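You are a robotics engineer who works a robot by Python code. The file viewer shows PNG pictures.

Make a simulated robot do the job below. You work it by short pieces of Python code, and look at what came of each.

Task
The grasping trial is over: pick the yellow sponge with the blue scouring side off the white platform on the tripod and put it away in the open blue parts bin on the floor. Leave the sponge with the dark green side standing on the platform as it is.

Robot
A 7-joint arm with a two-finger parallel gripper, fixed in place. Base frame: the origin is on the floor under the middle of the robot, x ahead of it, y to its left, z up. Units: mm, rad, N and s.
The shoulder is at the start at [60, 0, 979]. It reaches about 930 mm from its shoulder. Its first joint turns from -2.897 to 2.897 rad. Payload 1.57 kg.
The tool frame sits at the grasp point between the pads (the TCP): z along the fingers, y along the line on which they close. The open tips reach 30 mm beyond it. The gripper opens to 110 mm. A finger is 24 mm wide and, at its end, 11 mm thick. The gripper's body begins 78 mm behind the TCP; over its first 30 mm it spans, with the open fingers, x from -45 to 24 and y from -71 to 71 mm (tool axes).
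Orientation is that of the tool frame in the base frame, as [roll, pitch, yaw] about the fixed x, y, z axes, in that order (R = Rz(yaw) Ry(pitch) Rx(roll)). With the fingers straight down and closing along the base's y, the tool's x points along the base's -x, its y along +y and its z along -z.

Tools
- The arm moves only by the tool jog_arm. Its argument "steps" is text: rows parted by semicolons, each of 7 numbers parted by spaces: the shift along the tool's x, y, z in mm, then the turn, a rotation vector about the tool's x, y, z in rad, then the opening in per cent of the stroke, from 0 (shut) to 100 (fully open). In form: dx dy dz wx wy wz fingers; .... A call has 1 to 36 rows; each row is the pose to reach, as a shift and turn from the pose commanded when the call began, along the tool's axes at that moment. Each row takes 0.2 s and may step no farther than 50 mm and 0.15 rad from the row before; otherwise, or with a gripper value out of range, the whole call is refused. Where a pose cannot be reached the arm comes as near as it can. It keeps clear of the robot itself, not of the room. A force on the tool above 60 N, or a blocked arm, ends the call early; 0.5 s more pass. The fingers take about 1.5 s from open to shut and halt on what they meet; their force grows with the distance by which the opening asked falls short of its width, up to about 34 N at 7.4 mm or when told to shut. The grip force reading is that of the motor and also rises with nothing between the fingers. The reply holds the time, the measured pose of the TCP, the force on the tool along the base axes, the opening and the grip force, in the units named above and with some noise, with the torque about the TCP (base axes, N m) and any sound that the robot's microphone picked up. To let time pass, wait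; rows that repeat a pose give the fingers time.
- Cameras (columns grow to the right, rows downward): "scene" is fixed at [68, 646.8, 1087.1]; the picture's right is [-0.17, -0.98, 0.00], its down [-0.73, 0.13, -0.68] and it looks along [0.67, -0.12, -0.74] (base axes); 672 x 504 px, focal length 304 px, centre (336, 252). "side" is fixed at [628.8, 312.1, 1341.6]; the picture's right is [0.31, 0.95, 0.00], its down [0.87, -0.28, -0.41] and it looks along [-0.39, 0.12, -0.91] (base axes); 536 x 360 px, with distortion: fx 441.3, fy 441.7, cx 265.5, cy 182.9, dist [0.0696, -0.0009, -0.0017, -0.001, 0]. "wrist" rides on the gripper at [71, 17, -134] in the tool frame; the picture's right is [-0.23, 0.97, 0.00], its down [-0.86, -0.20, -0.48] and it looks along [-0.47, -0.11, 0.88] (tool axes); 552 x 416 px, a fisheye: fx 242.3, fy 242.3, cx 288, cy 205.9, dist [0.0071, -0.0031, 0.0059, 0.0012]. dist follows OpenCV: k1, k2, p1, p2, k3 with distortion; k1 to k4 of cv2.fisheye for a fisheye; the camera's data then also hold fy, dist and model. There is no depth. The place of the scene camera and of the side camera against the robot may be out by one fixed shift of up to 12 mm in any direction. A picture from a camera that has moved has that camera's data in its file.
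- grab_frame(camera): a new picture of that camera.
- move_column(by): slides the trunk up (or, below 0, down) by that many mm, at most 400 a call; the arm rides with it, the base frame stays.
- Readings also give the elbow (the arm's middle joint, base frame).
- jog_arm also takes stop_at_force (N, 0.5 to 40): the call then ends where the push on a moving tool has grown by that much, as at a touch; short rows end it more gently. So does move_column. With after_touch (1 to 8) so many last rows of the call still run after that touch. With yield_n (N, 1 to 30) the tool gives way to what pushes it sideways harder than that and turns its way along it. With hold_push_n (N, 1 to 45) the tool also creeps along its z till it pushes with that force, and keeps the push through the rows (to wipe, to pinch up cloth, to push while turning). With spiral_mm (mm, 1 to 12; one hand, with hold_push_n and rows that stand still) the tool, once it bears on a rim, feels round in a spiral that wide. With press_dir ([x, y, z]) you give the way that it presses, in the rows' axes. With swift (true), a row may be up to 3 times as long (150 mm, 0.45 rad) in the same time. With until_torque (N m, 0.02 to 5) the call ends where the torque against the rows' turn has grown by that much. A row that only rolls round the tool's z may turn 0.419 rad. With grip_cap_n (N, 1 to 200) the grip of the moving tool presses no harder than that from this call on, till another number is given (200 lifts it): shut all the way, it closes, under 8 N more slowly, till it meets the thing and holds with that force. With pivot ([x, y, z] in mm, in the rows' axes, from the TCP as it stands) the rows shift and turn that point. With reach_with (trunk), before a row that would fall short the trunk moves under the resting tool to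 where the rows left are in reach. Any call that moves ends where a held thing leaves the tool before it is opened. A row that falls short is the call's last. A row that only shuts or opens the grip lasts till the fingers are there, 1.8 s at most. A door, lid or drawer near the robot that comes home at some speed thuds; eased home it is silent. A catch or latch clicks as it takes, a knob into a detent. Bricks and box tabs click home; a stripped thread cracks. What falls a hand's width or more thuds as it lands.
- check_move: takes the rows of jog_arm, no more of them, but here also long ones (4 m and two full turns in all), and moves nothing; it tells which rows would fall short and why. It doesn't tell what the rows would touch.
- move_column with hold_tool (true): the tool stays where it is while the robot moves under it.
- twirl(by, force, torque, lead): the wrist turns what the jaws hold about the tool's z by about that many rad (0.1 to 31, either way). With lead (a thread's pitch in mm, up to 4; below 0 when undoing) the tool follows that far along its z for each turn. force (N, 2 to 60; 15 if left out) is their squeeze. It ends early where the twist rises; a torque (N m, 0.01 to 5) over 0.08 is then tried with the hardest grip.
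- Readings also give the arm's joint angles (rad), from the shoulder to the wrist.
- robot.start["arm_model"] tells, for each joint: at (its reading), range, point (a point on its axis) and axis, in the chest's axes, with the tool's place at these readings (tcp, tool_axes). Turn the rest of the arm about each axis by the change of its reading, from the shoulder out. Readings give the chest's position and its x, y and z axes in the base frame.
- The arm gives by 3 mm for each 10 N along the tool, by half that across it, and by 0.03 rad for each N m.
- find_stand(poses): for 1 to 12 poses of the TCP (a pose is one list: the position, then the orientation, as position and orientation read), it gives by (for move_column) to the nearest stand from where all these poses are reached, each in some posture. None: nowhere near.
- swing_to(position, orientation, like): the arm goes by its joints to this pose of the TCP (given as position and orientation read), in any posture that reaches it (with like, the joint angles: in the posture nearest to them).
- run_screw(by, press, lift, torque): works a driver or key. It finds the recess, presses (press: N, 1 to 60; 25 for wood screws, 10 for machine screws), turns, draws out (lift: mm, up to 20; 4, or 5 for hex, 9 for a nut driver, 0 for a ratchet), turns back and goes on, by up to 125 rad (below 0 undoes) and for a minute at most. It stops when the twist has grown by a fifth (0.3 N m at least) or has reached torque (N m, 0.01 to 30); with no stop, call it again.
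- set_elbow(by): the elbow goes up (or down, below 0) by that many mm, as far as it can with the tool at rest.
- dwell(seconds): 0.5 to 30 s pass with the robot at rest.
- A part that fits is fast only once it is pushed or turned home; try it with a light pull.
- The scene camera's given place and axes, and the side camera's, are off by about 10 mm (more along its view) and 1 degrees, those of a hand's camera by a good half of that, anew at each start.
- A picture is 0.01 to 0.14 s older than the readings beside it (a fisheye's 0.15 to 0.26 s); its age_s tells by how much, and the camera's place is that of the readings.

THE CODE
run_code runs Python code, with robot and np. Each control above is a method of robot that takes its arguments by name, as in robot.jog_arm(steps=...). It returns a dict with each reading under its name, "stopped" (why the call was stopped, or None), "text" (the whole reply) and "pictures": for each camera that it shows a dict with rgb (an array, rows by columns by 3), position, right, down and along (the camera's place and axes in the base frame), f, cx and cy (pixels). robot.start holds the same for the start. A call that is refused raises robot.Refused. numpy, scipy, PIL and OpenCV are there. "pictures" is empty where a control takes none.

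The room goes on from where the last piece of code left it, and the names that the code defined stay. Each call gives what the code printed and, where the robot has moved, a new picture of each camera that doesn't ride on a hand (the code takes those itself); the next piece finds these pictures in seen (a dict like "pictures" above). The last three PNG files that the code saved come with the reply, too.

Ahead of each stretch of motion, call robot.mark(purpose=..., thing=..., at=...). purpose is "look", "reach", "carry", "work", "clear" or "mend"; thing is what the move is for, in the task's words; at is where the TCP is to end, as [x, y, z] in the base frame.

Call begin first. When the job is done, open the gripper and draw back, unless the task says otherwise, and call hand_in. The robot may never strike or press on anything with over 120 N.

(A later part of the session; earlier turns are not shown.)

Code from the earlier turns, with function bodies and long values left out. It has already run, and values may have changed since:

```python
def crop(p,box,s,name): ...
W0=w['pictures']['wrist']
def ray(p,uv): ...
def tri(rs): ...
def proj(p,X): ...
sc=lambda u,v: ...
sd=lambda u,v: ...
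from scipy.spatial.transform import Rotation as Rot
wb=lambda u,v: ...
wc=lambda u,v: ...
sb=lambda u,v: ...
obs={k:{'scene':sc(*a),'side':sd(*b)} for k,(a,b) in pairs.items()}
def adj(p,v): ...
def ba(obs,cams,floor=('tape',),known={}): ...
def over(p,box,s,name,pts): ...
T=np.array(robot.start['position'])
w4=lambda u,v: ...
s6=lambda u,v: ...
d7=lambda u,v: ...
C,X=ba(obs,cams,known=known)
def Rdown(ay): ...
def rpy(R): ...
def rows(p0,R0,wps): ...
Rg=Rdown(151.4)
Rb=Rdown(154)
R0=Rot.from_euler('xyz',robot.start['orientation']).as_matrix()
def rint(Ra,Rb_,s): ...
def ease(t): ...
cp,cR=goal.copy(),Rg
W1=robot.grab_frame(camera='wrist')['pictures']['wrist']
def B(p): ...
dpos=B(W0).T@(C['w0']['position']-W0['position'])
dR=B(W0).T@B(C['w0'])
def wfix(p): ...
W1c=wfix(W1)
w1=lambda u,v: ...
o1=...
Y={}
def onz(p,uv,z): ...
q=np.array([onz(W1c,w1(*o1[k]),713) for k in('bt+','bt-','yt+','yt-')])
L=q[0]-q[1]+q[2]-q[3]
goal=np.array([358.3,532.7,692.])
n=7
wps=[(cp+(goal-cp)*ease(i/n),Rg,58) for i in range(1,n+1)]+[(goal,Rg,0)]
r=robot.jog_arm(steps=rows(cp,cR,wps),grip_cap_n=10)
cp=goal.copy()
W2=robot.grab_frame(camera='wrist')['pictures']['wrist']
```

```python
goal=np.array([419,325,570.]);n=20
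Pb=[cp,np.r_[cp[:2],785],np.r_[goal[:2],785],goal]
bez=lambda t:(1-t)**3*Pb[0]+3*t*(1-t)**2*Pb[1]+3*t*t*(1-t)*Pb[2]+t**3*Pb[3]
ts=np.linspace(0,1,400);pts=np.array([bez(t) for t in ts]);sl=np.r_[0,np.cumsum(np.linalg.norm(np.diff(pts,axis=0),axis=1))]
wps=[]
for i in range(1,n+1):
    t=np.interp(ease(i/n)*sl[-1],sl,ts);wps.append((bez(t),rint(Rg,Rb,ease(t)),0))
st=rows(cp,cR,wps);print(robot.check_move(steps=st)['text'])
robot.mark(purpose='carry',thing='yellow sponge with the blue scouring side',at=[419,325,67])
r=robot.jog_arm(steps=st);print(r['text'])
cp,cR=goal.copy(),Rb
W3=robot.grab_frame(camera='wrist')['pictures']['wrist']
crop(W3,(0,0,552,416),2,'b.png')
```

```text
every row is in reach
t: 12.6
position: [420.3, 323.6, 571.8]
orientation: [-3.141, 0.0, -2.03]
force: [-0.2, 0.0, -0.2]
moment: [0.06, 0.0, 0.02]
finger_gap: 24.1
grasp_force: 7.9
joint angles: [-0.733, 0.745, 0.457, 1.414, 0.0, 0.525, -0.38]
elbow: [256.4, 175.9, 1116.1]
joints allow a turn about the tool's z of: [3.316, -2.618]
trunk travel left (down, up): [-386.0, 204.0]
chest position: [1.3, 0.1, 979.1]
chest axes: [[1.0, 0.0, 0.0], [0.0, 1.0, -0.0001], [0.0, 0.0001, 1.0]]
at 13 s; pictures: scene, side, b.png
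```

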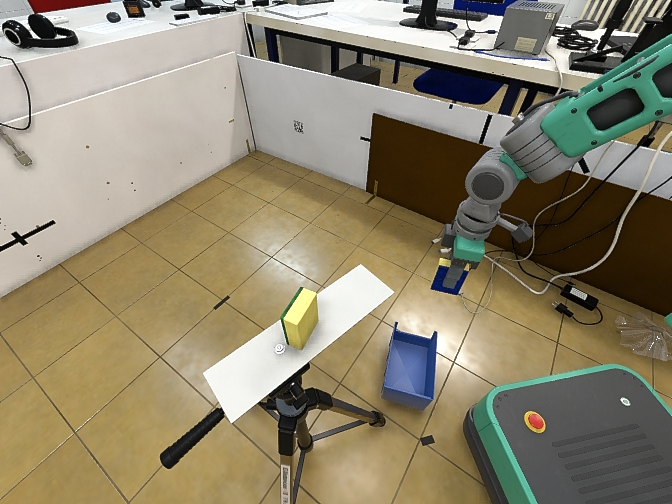

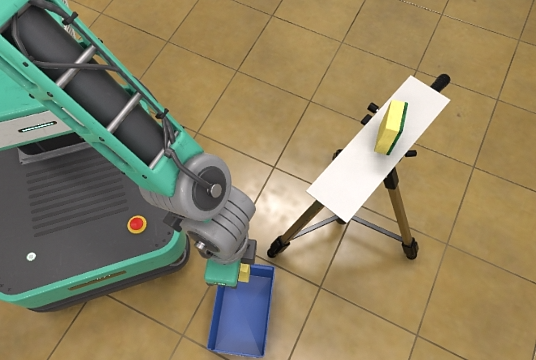

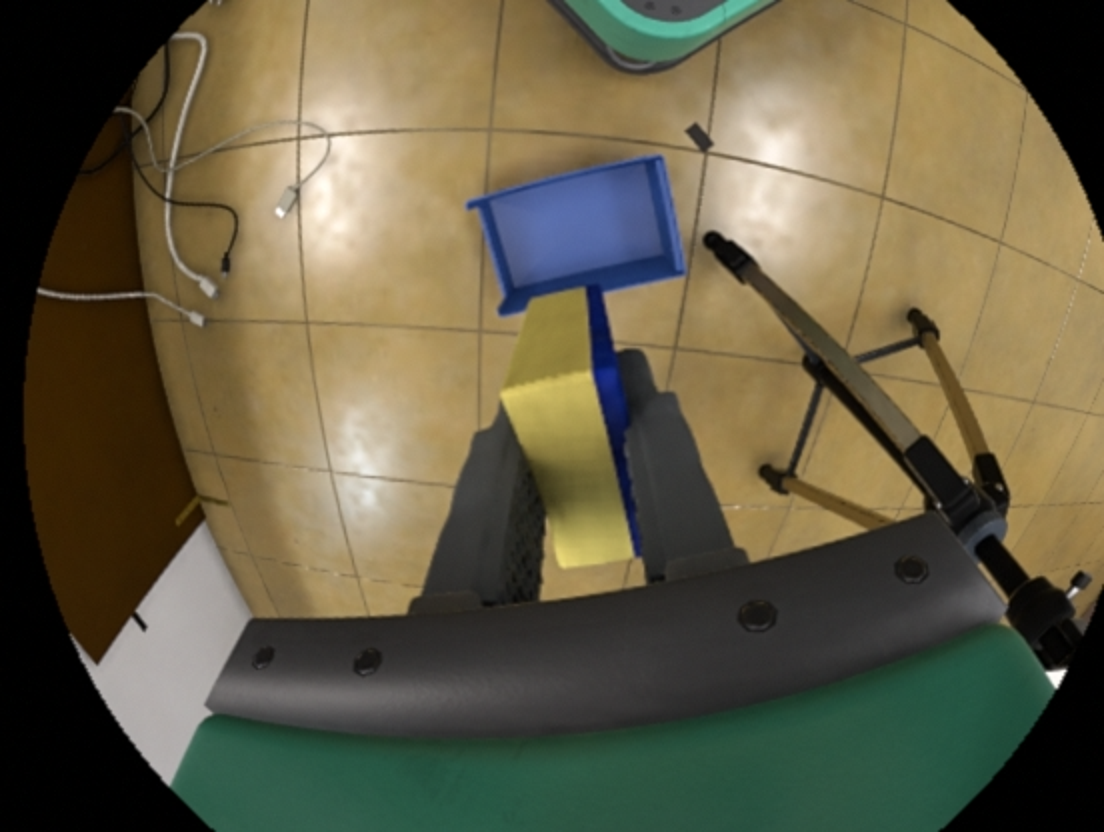

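```python
robot.mark(purpose='carry',thing='yellow sponge with the blue scouring side',at=[419,325,67])
r=robot.move_column(by=-340);print(r['text'])
cp=cp+[0,0,-340]
W4=wfix(robot.grab_frame(camera='wrist')['pictures']['wrist'])
over(W4,(100,0,500,300),3,'b.png',[X[k] for k in X if k.startswith('bin')]+[X['tape']])
print(robot.check_move(steps=rows(cp,cR,[([419,325,z],Rb,0) for z in(150,100,70,55)]))['text'])
```

```text
t: 19.2
position: [419.4, 324.4, 232.5]
orientation: [3.141, 0.002, -2.03]
force: [0.2, -0.4, 0.2]
moment: [0.01, -0.02, -0.01]
finger_gap: 24.1
grasp_force: 7.2
joint angles: [-0.733, 0.745, 0.48, 1.389, 0.0, 0.525, -0.379]
elbow: [254.0, 179.3, 776.7]
trunk travel left (down, up): [-46.0, 544.0]
chest position: [0.3, 0.9, 643.3]
chest axes: [[1.0, 0.0, 0.0], [0.0, 1.0, -0.0002], [0.0, 0.0002, 1.0]]
every row is in reach
at 19 s; pictures: scene, side, b.png
```

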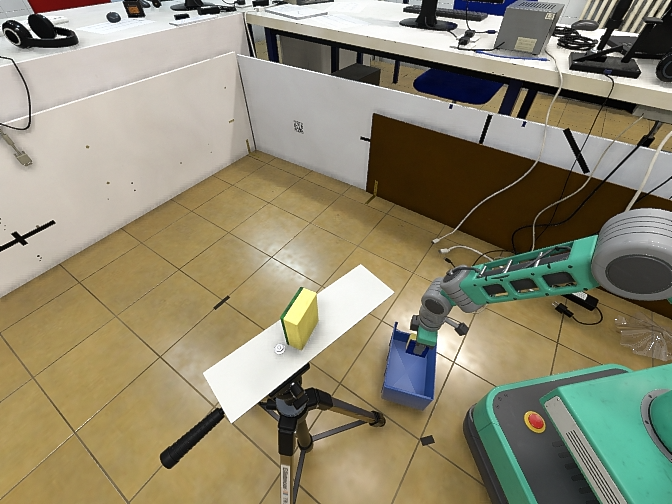

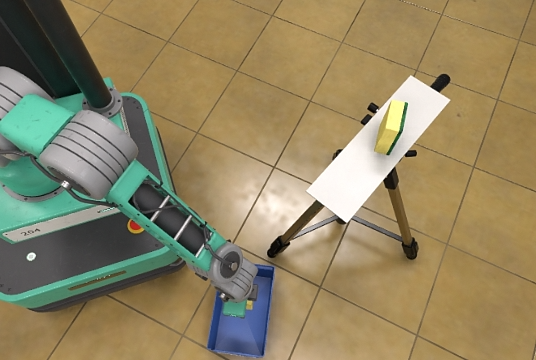

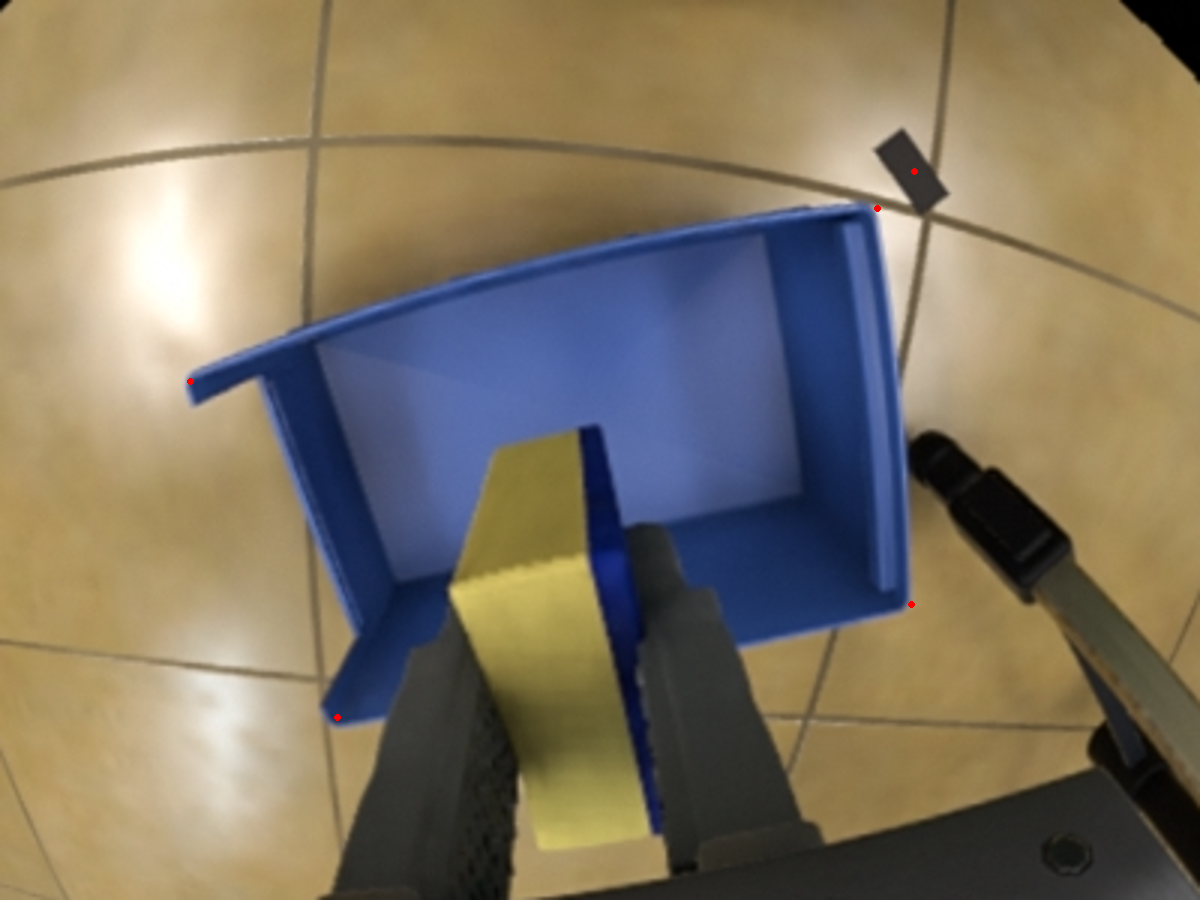

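```python
robot.mark(purpose='carry',thing='yellow sponge with the blue scouring side',at=[419,325,67])
goal=np.array([419,325,80.]);n=10
r=robot.jog_arm(steps=rows(cp,cR,[(cp+(goal-cp)*ease(i/n),Rb,0) for i in range(1,n+1)]));print(r['text'])
cp=goal.copy()
if r['stopped'] is None and abs(r['force'][2])<1.8:
    r=robot.jog_arm(steps=rows(cp,cR,[(cp-[0,0,2*i],Rb,0) for i in range(1,12)]),stop_at_force=2.0);print(r['text'])
W5=wfix(robot.grab_frame(camera='wrist')['pictures']['wrist'])
crop(W5,(0,0,552,416),2,'b.png')
```

```text
t: 21.7
position: [421.2, 323.9, 81.9]
orientation: [3.141, 0.0, -2.03]
force: [0.1, 0.1, 0.3]
moment: [-0.01, 0.02, -0.01]
finger_gap: 24.1
grasp_force: 7.5
joint angles: [-0.733, 1.206, 0.464, 1.044, 0.0, 0.426, -0.38]
elbow: [283.2, 199.5, 646.2]
joints allow a turn about the tool's z of: [3.316, -2.618]
trunk travel left (down, up): [-51.0, 539.0]
chest position: [0.3, 0.9, 643.4]
chest axes: [[1.0, 0.0, 0.0], [0.0, 1.0, -0.0002], [0.0, 0.0002, 1.0]]
t: 24.3
position: [419.5, 324.0, 63.3]
orientation: [-3.141, 0.0, -2.03]
force: [0.0, -0.7, 1.5]
moment: [0.01, 0.0, 0.0]
finger_gap: 24.1
grasp_force: 7.1
joint angles: [-0.735, 1.269, 0.454, 0.995, 0.0, 0.422, -0.379]
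elbow: [281.3, 197.3, 629.4]
joints allow a turn about the tool's z of: [3.316, -2.618]
trunk travel left (down, up): [-51.0, 539.0]
chest position: [0.3, 0.9, 643.4]
chest axes: [[1.0, 0.0, 0.0], [0.0, 1.0, -0.0001], [0.0, 0.0001, 1.0]]
stopped in row 11: the force on the tool changed by as much as was asked; the commanded pose now lies on the row's line, as far along as the tool got
at 24 s; pictures: scene, side, b.png
```

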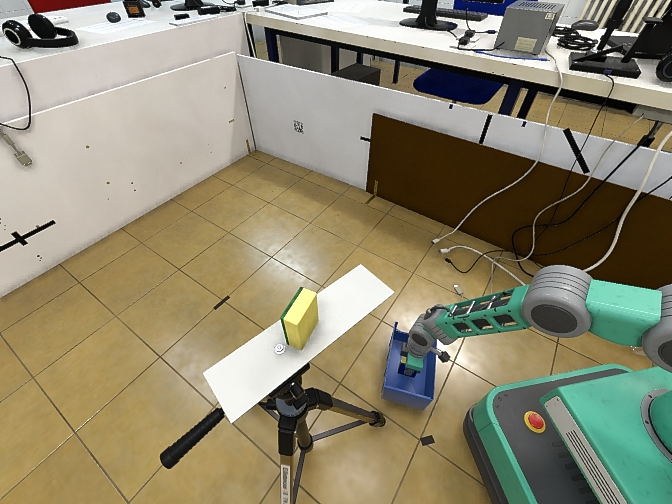

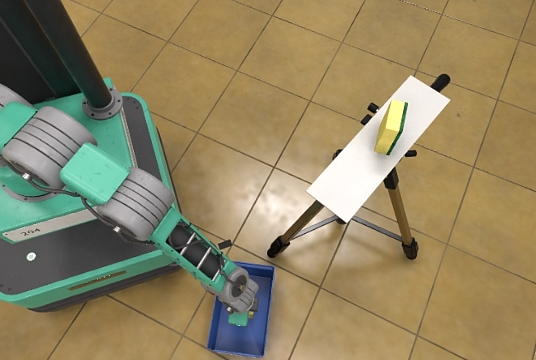

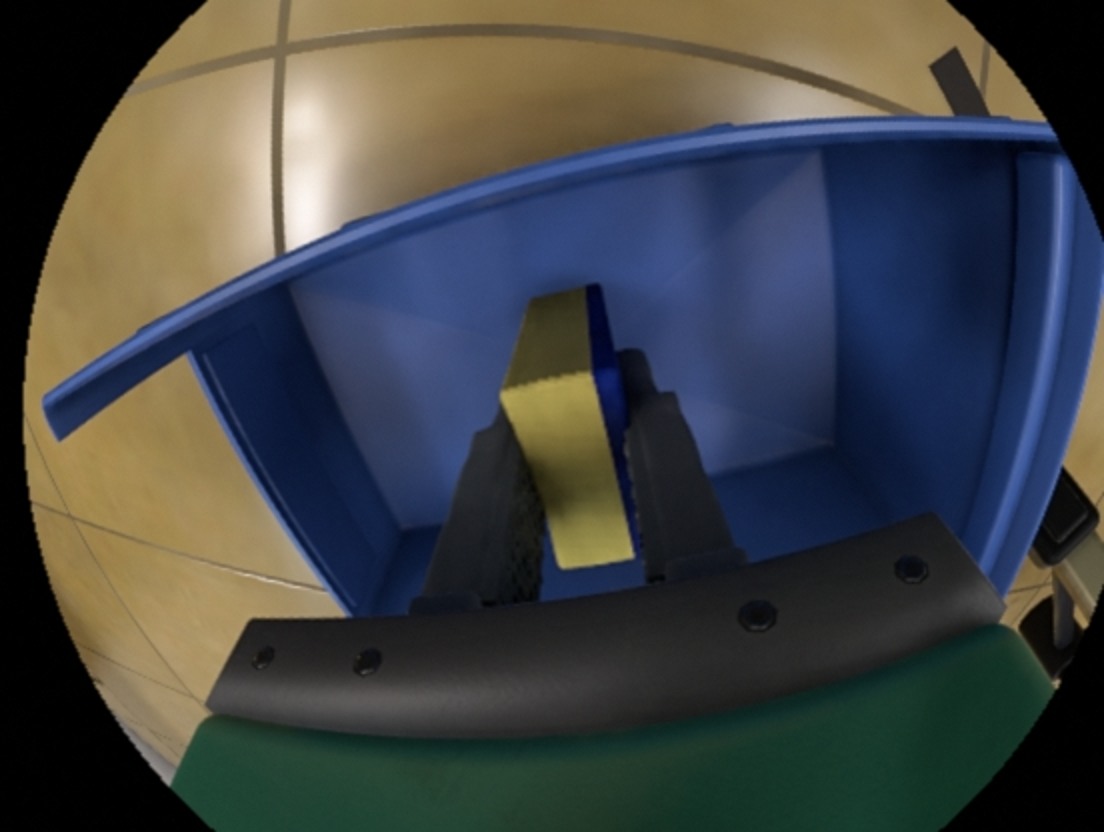

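```python
cp=np.array([419,325,63.]);goal=np.array([419,325,300.]);n=11
robot.mark(purpose='clear',thing='yellow sponge with the blue scouring side',at=list(goal))
wps=[(cp,Rb,60)]+[(cp+(goal-cp)*ease(i/n),Rb,60+40*ease(i/n)) for i in range(1,n+1)]
r=robot.jog_arm(steps=rows(cp,cR,wps));print(r['text'])
cp=goal
W6=wfix(robot.grab_frame(camera='wrist')['pictures']['wrist'])
over(W6,(100,0,500,300),3,'b.png',[X[k] for k in X if k.startswith('bin')]+[X['tape']])
S=robot.grab_frame(camera='scene')['pictures']['scene']
crop(S,(260,230,460,420),5,'a.png')
```

```text
t: 28.1
position: [420.4, 322.2, 301.3]
orientation: [-3.141, 0.0, -2.025]
force: [-0.1, 0.1, -1.2]
moment: [0.0, 0.0, 0.01]
finger_gap: 109.6
grasp_force: 0.0
joint angles: [-0.73, 0.564, 0.473, 1.482, 0.0, 0.625, -0.387]
elbow: [237.6, 158.3, 822.7]
joints allow a turn about the tool's z of: [3.316, -2.618]
trunk travel left (down, up): [-51.0, 539.0]
chest position: [0.3, 0.9, 643.4]
chest axes: [[1.0, 0.0, 0.0], [0.0, 1.0, -0.0002], [0.0, 0.0002, 1.0]]
at 28 s; pictures: scene, side, b.png, a.png
```

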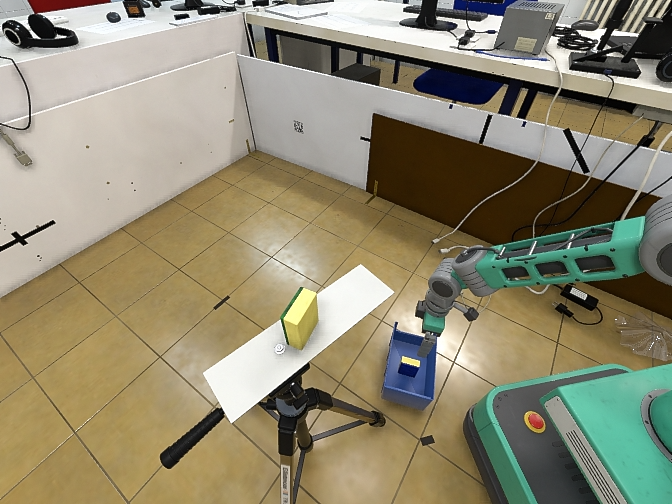

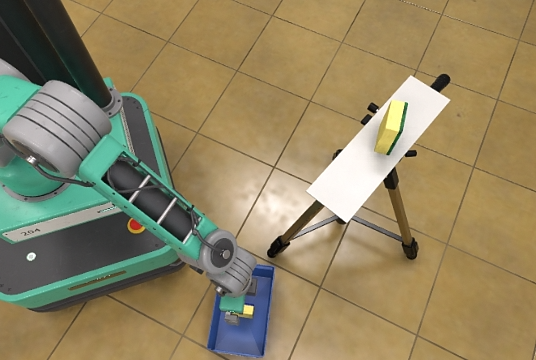

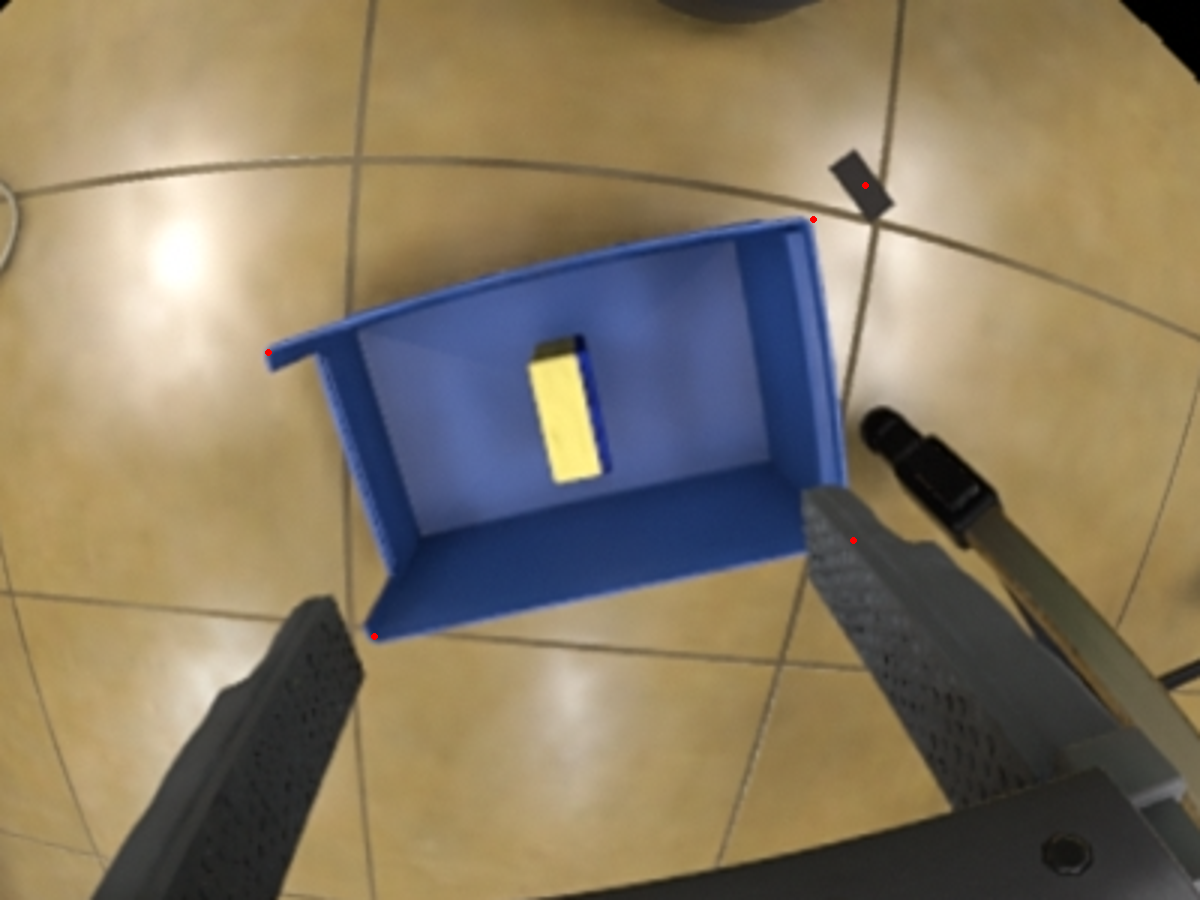

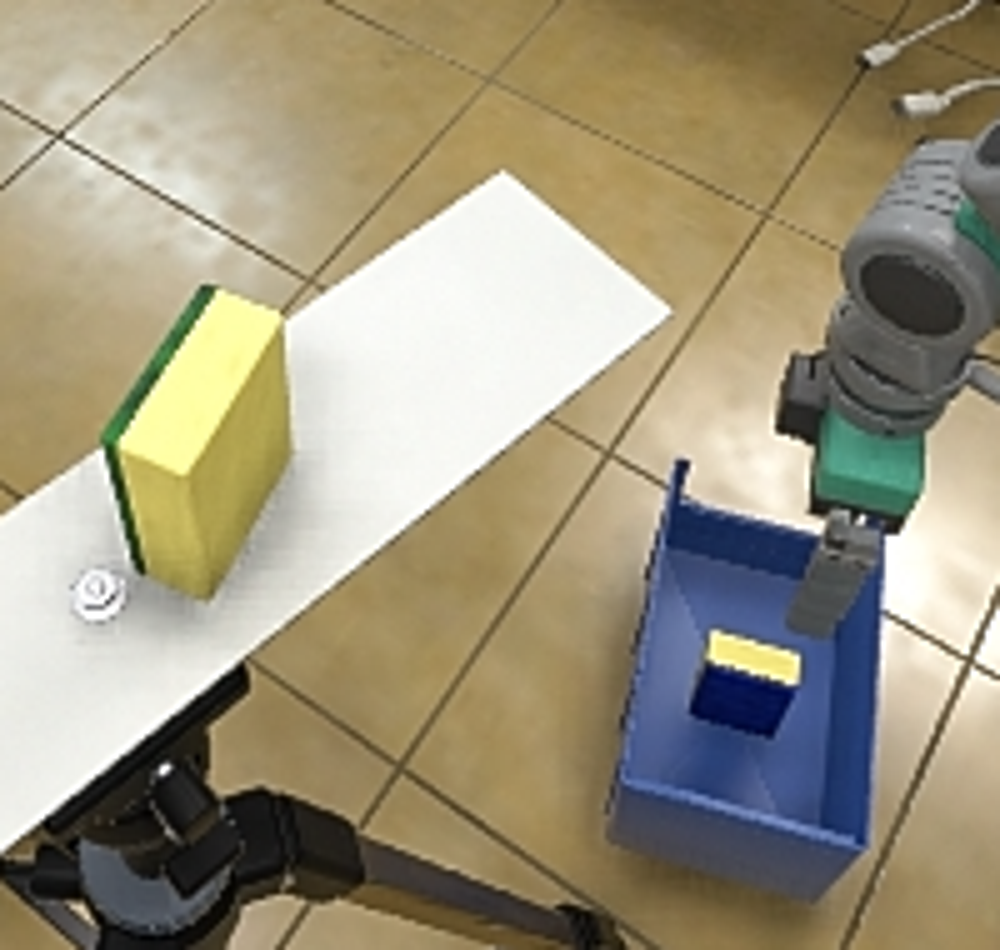

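Request:
hand_in()

```text
Handed in.
```

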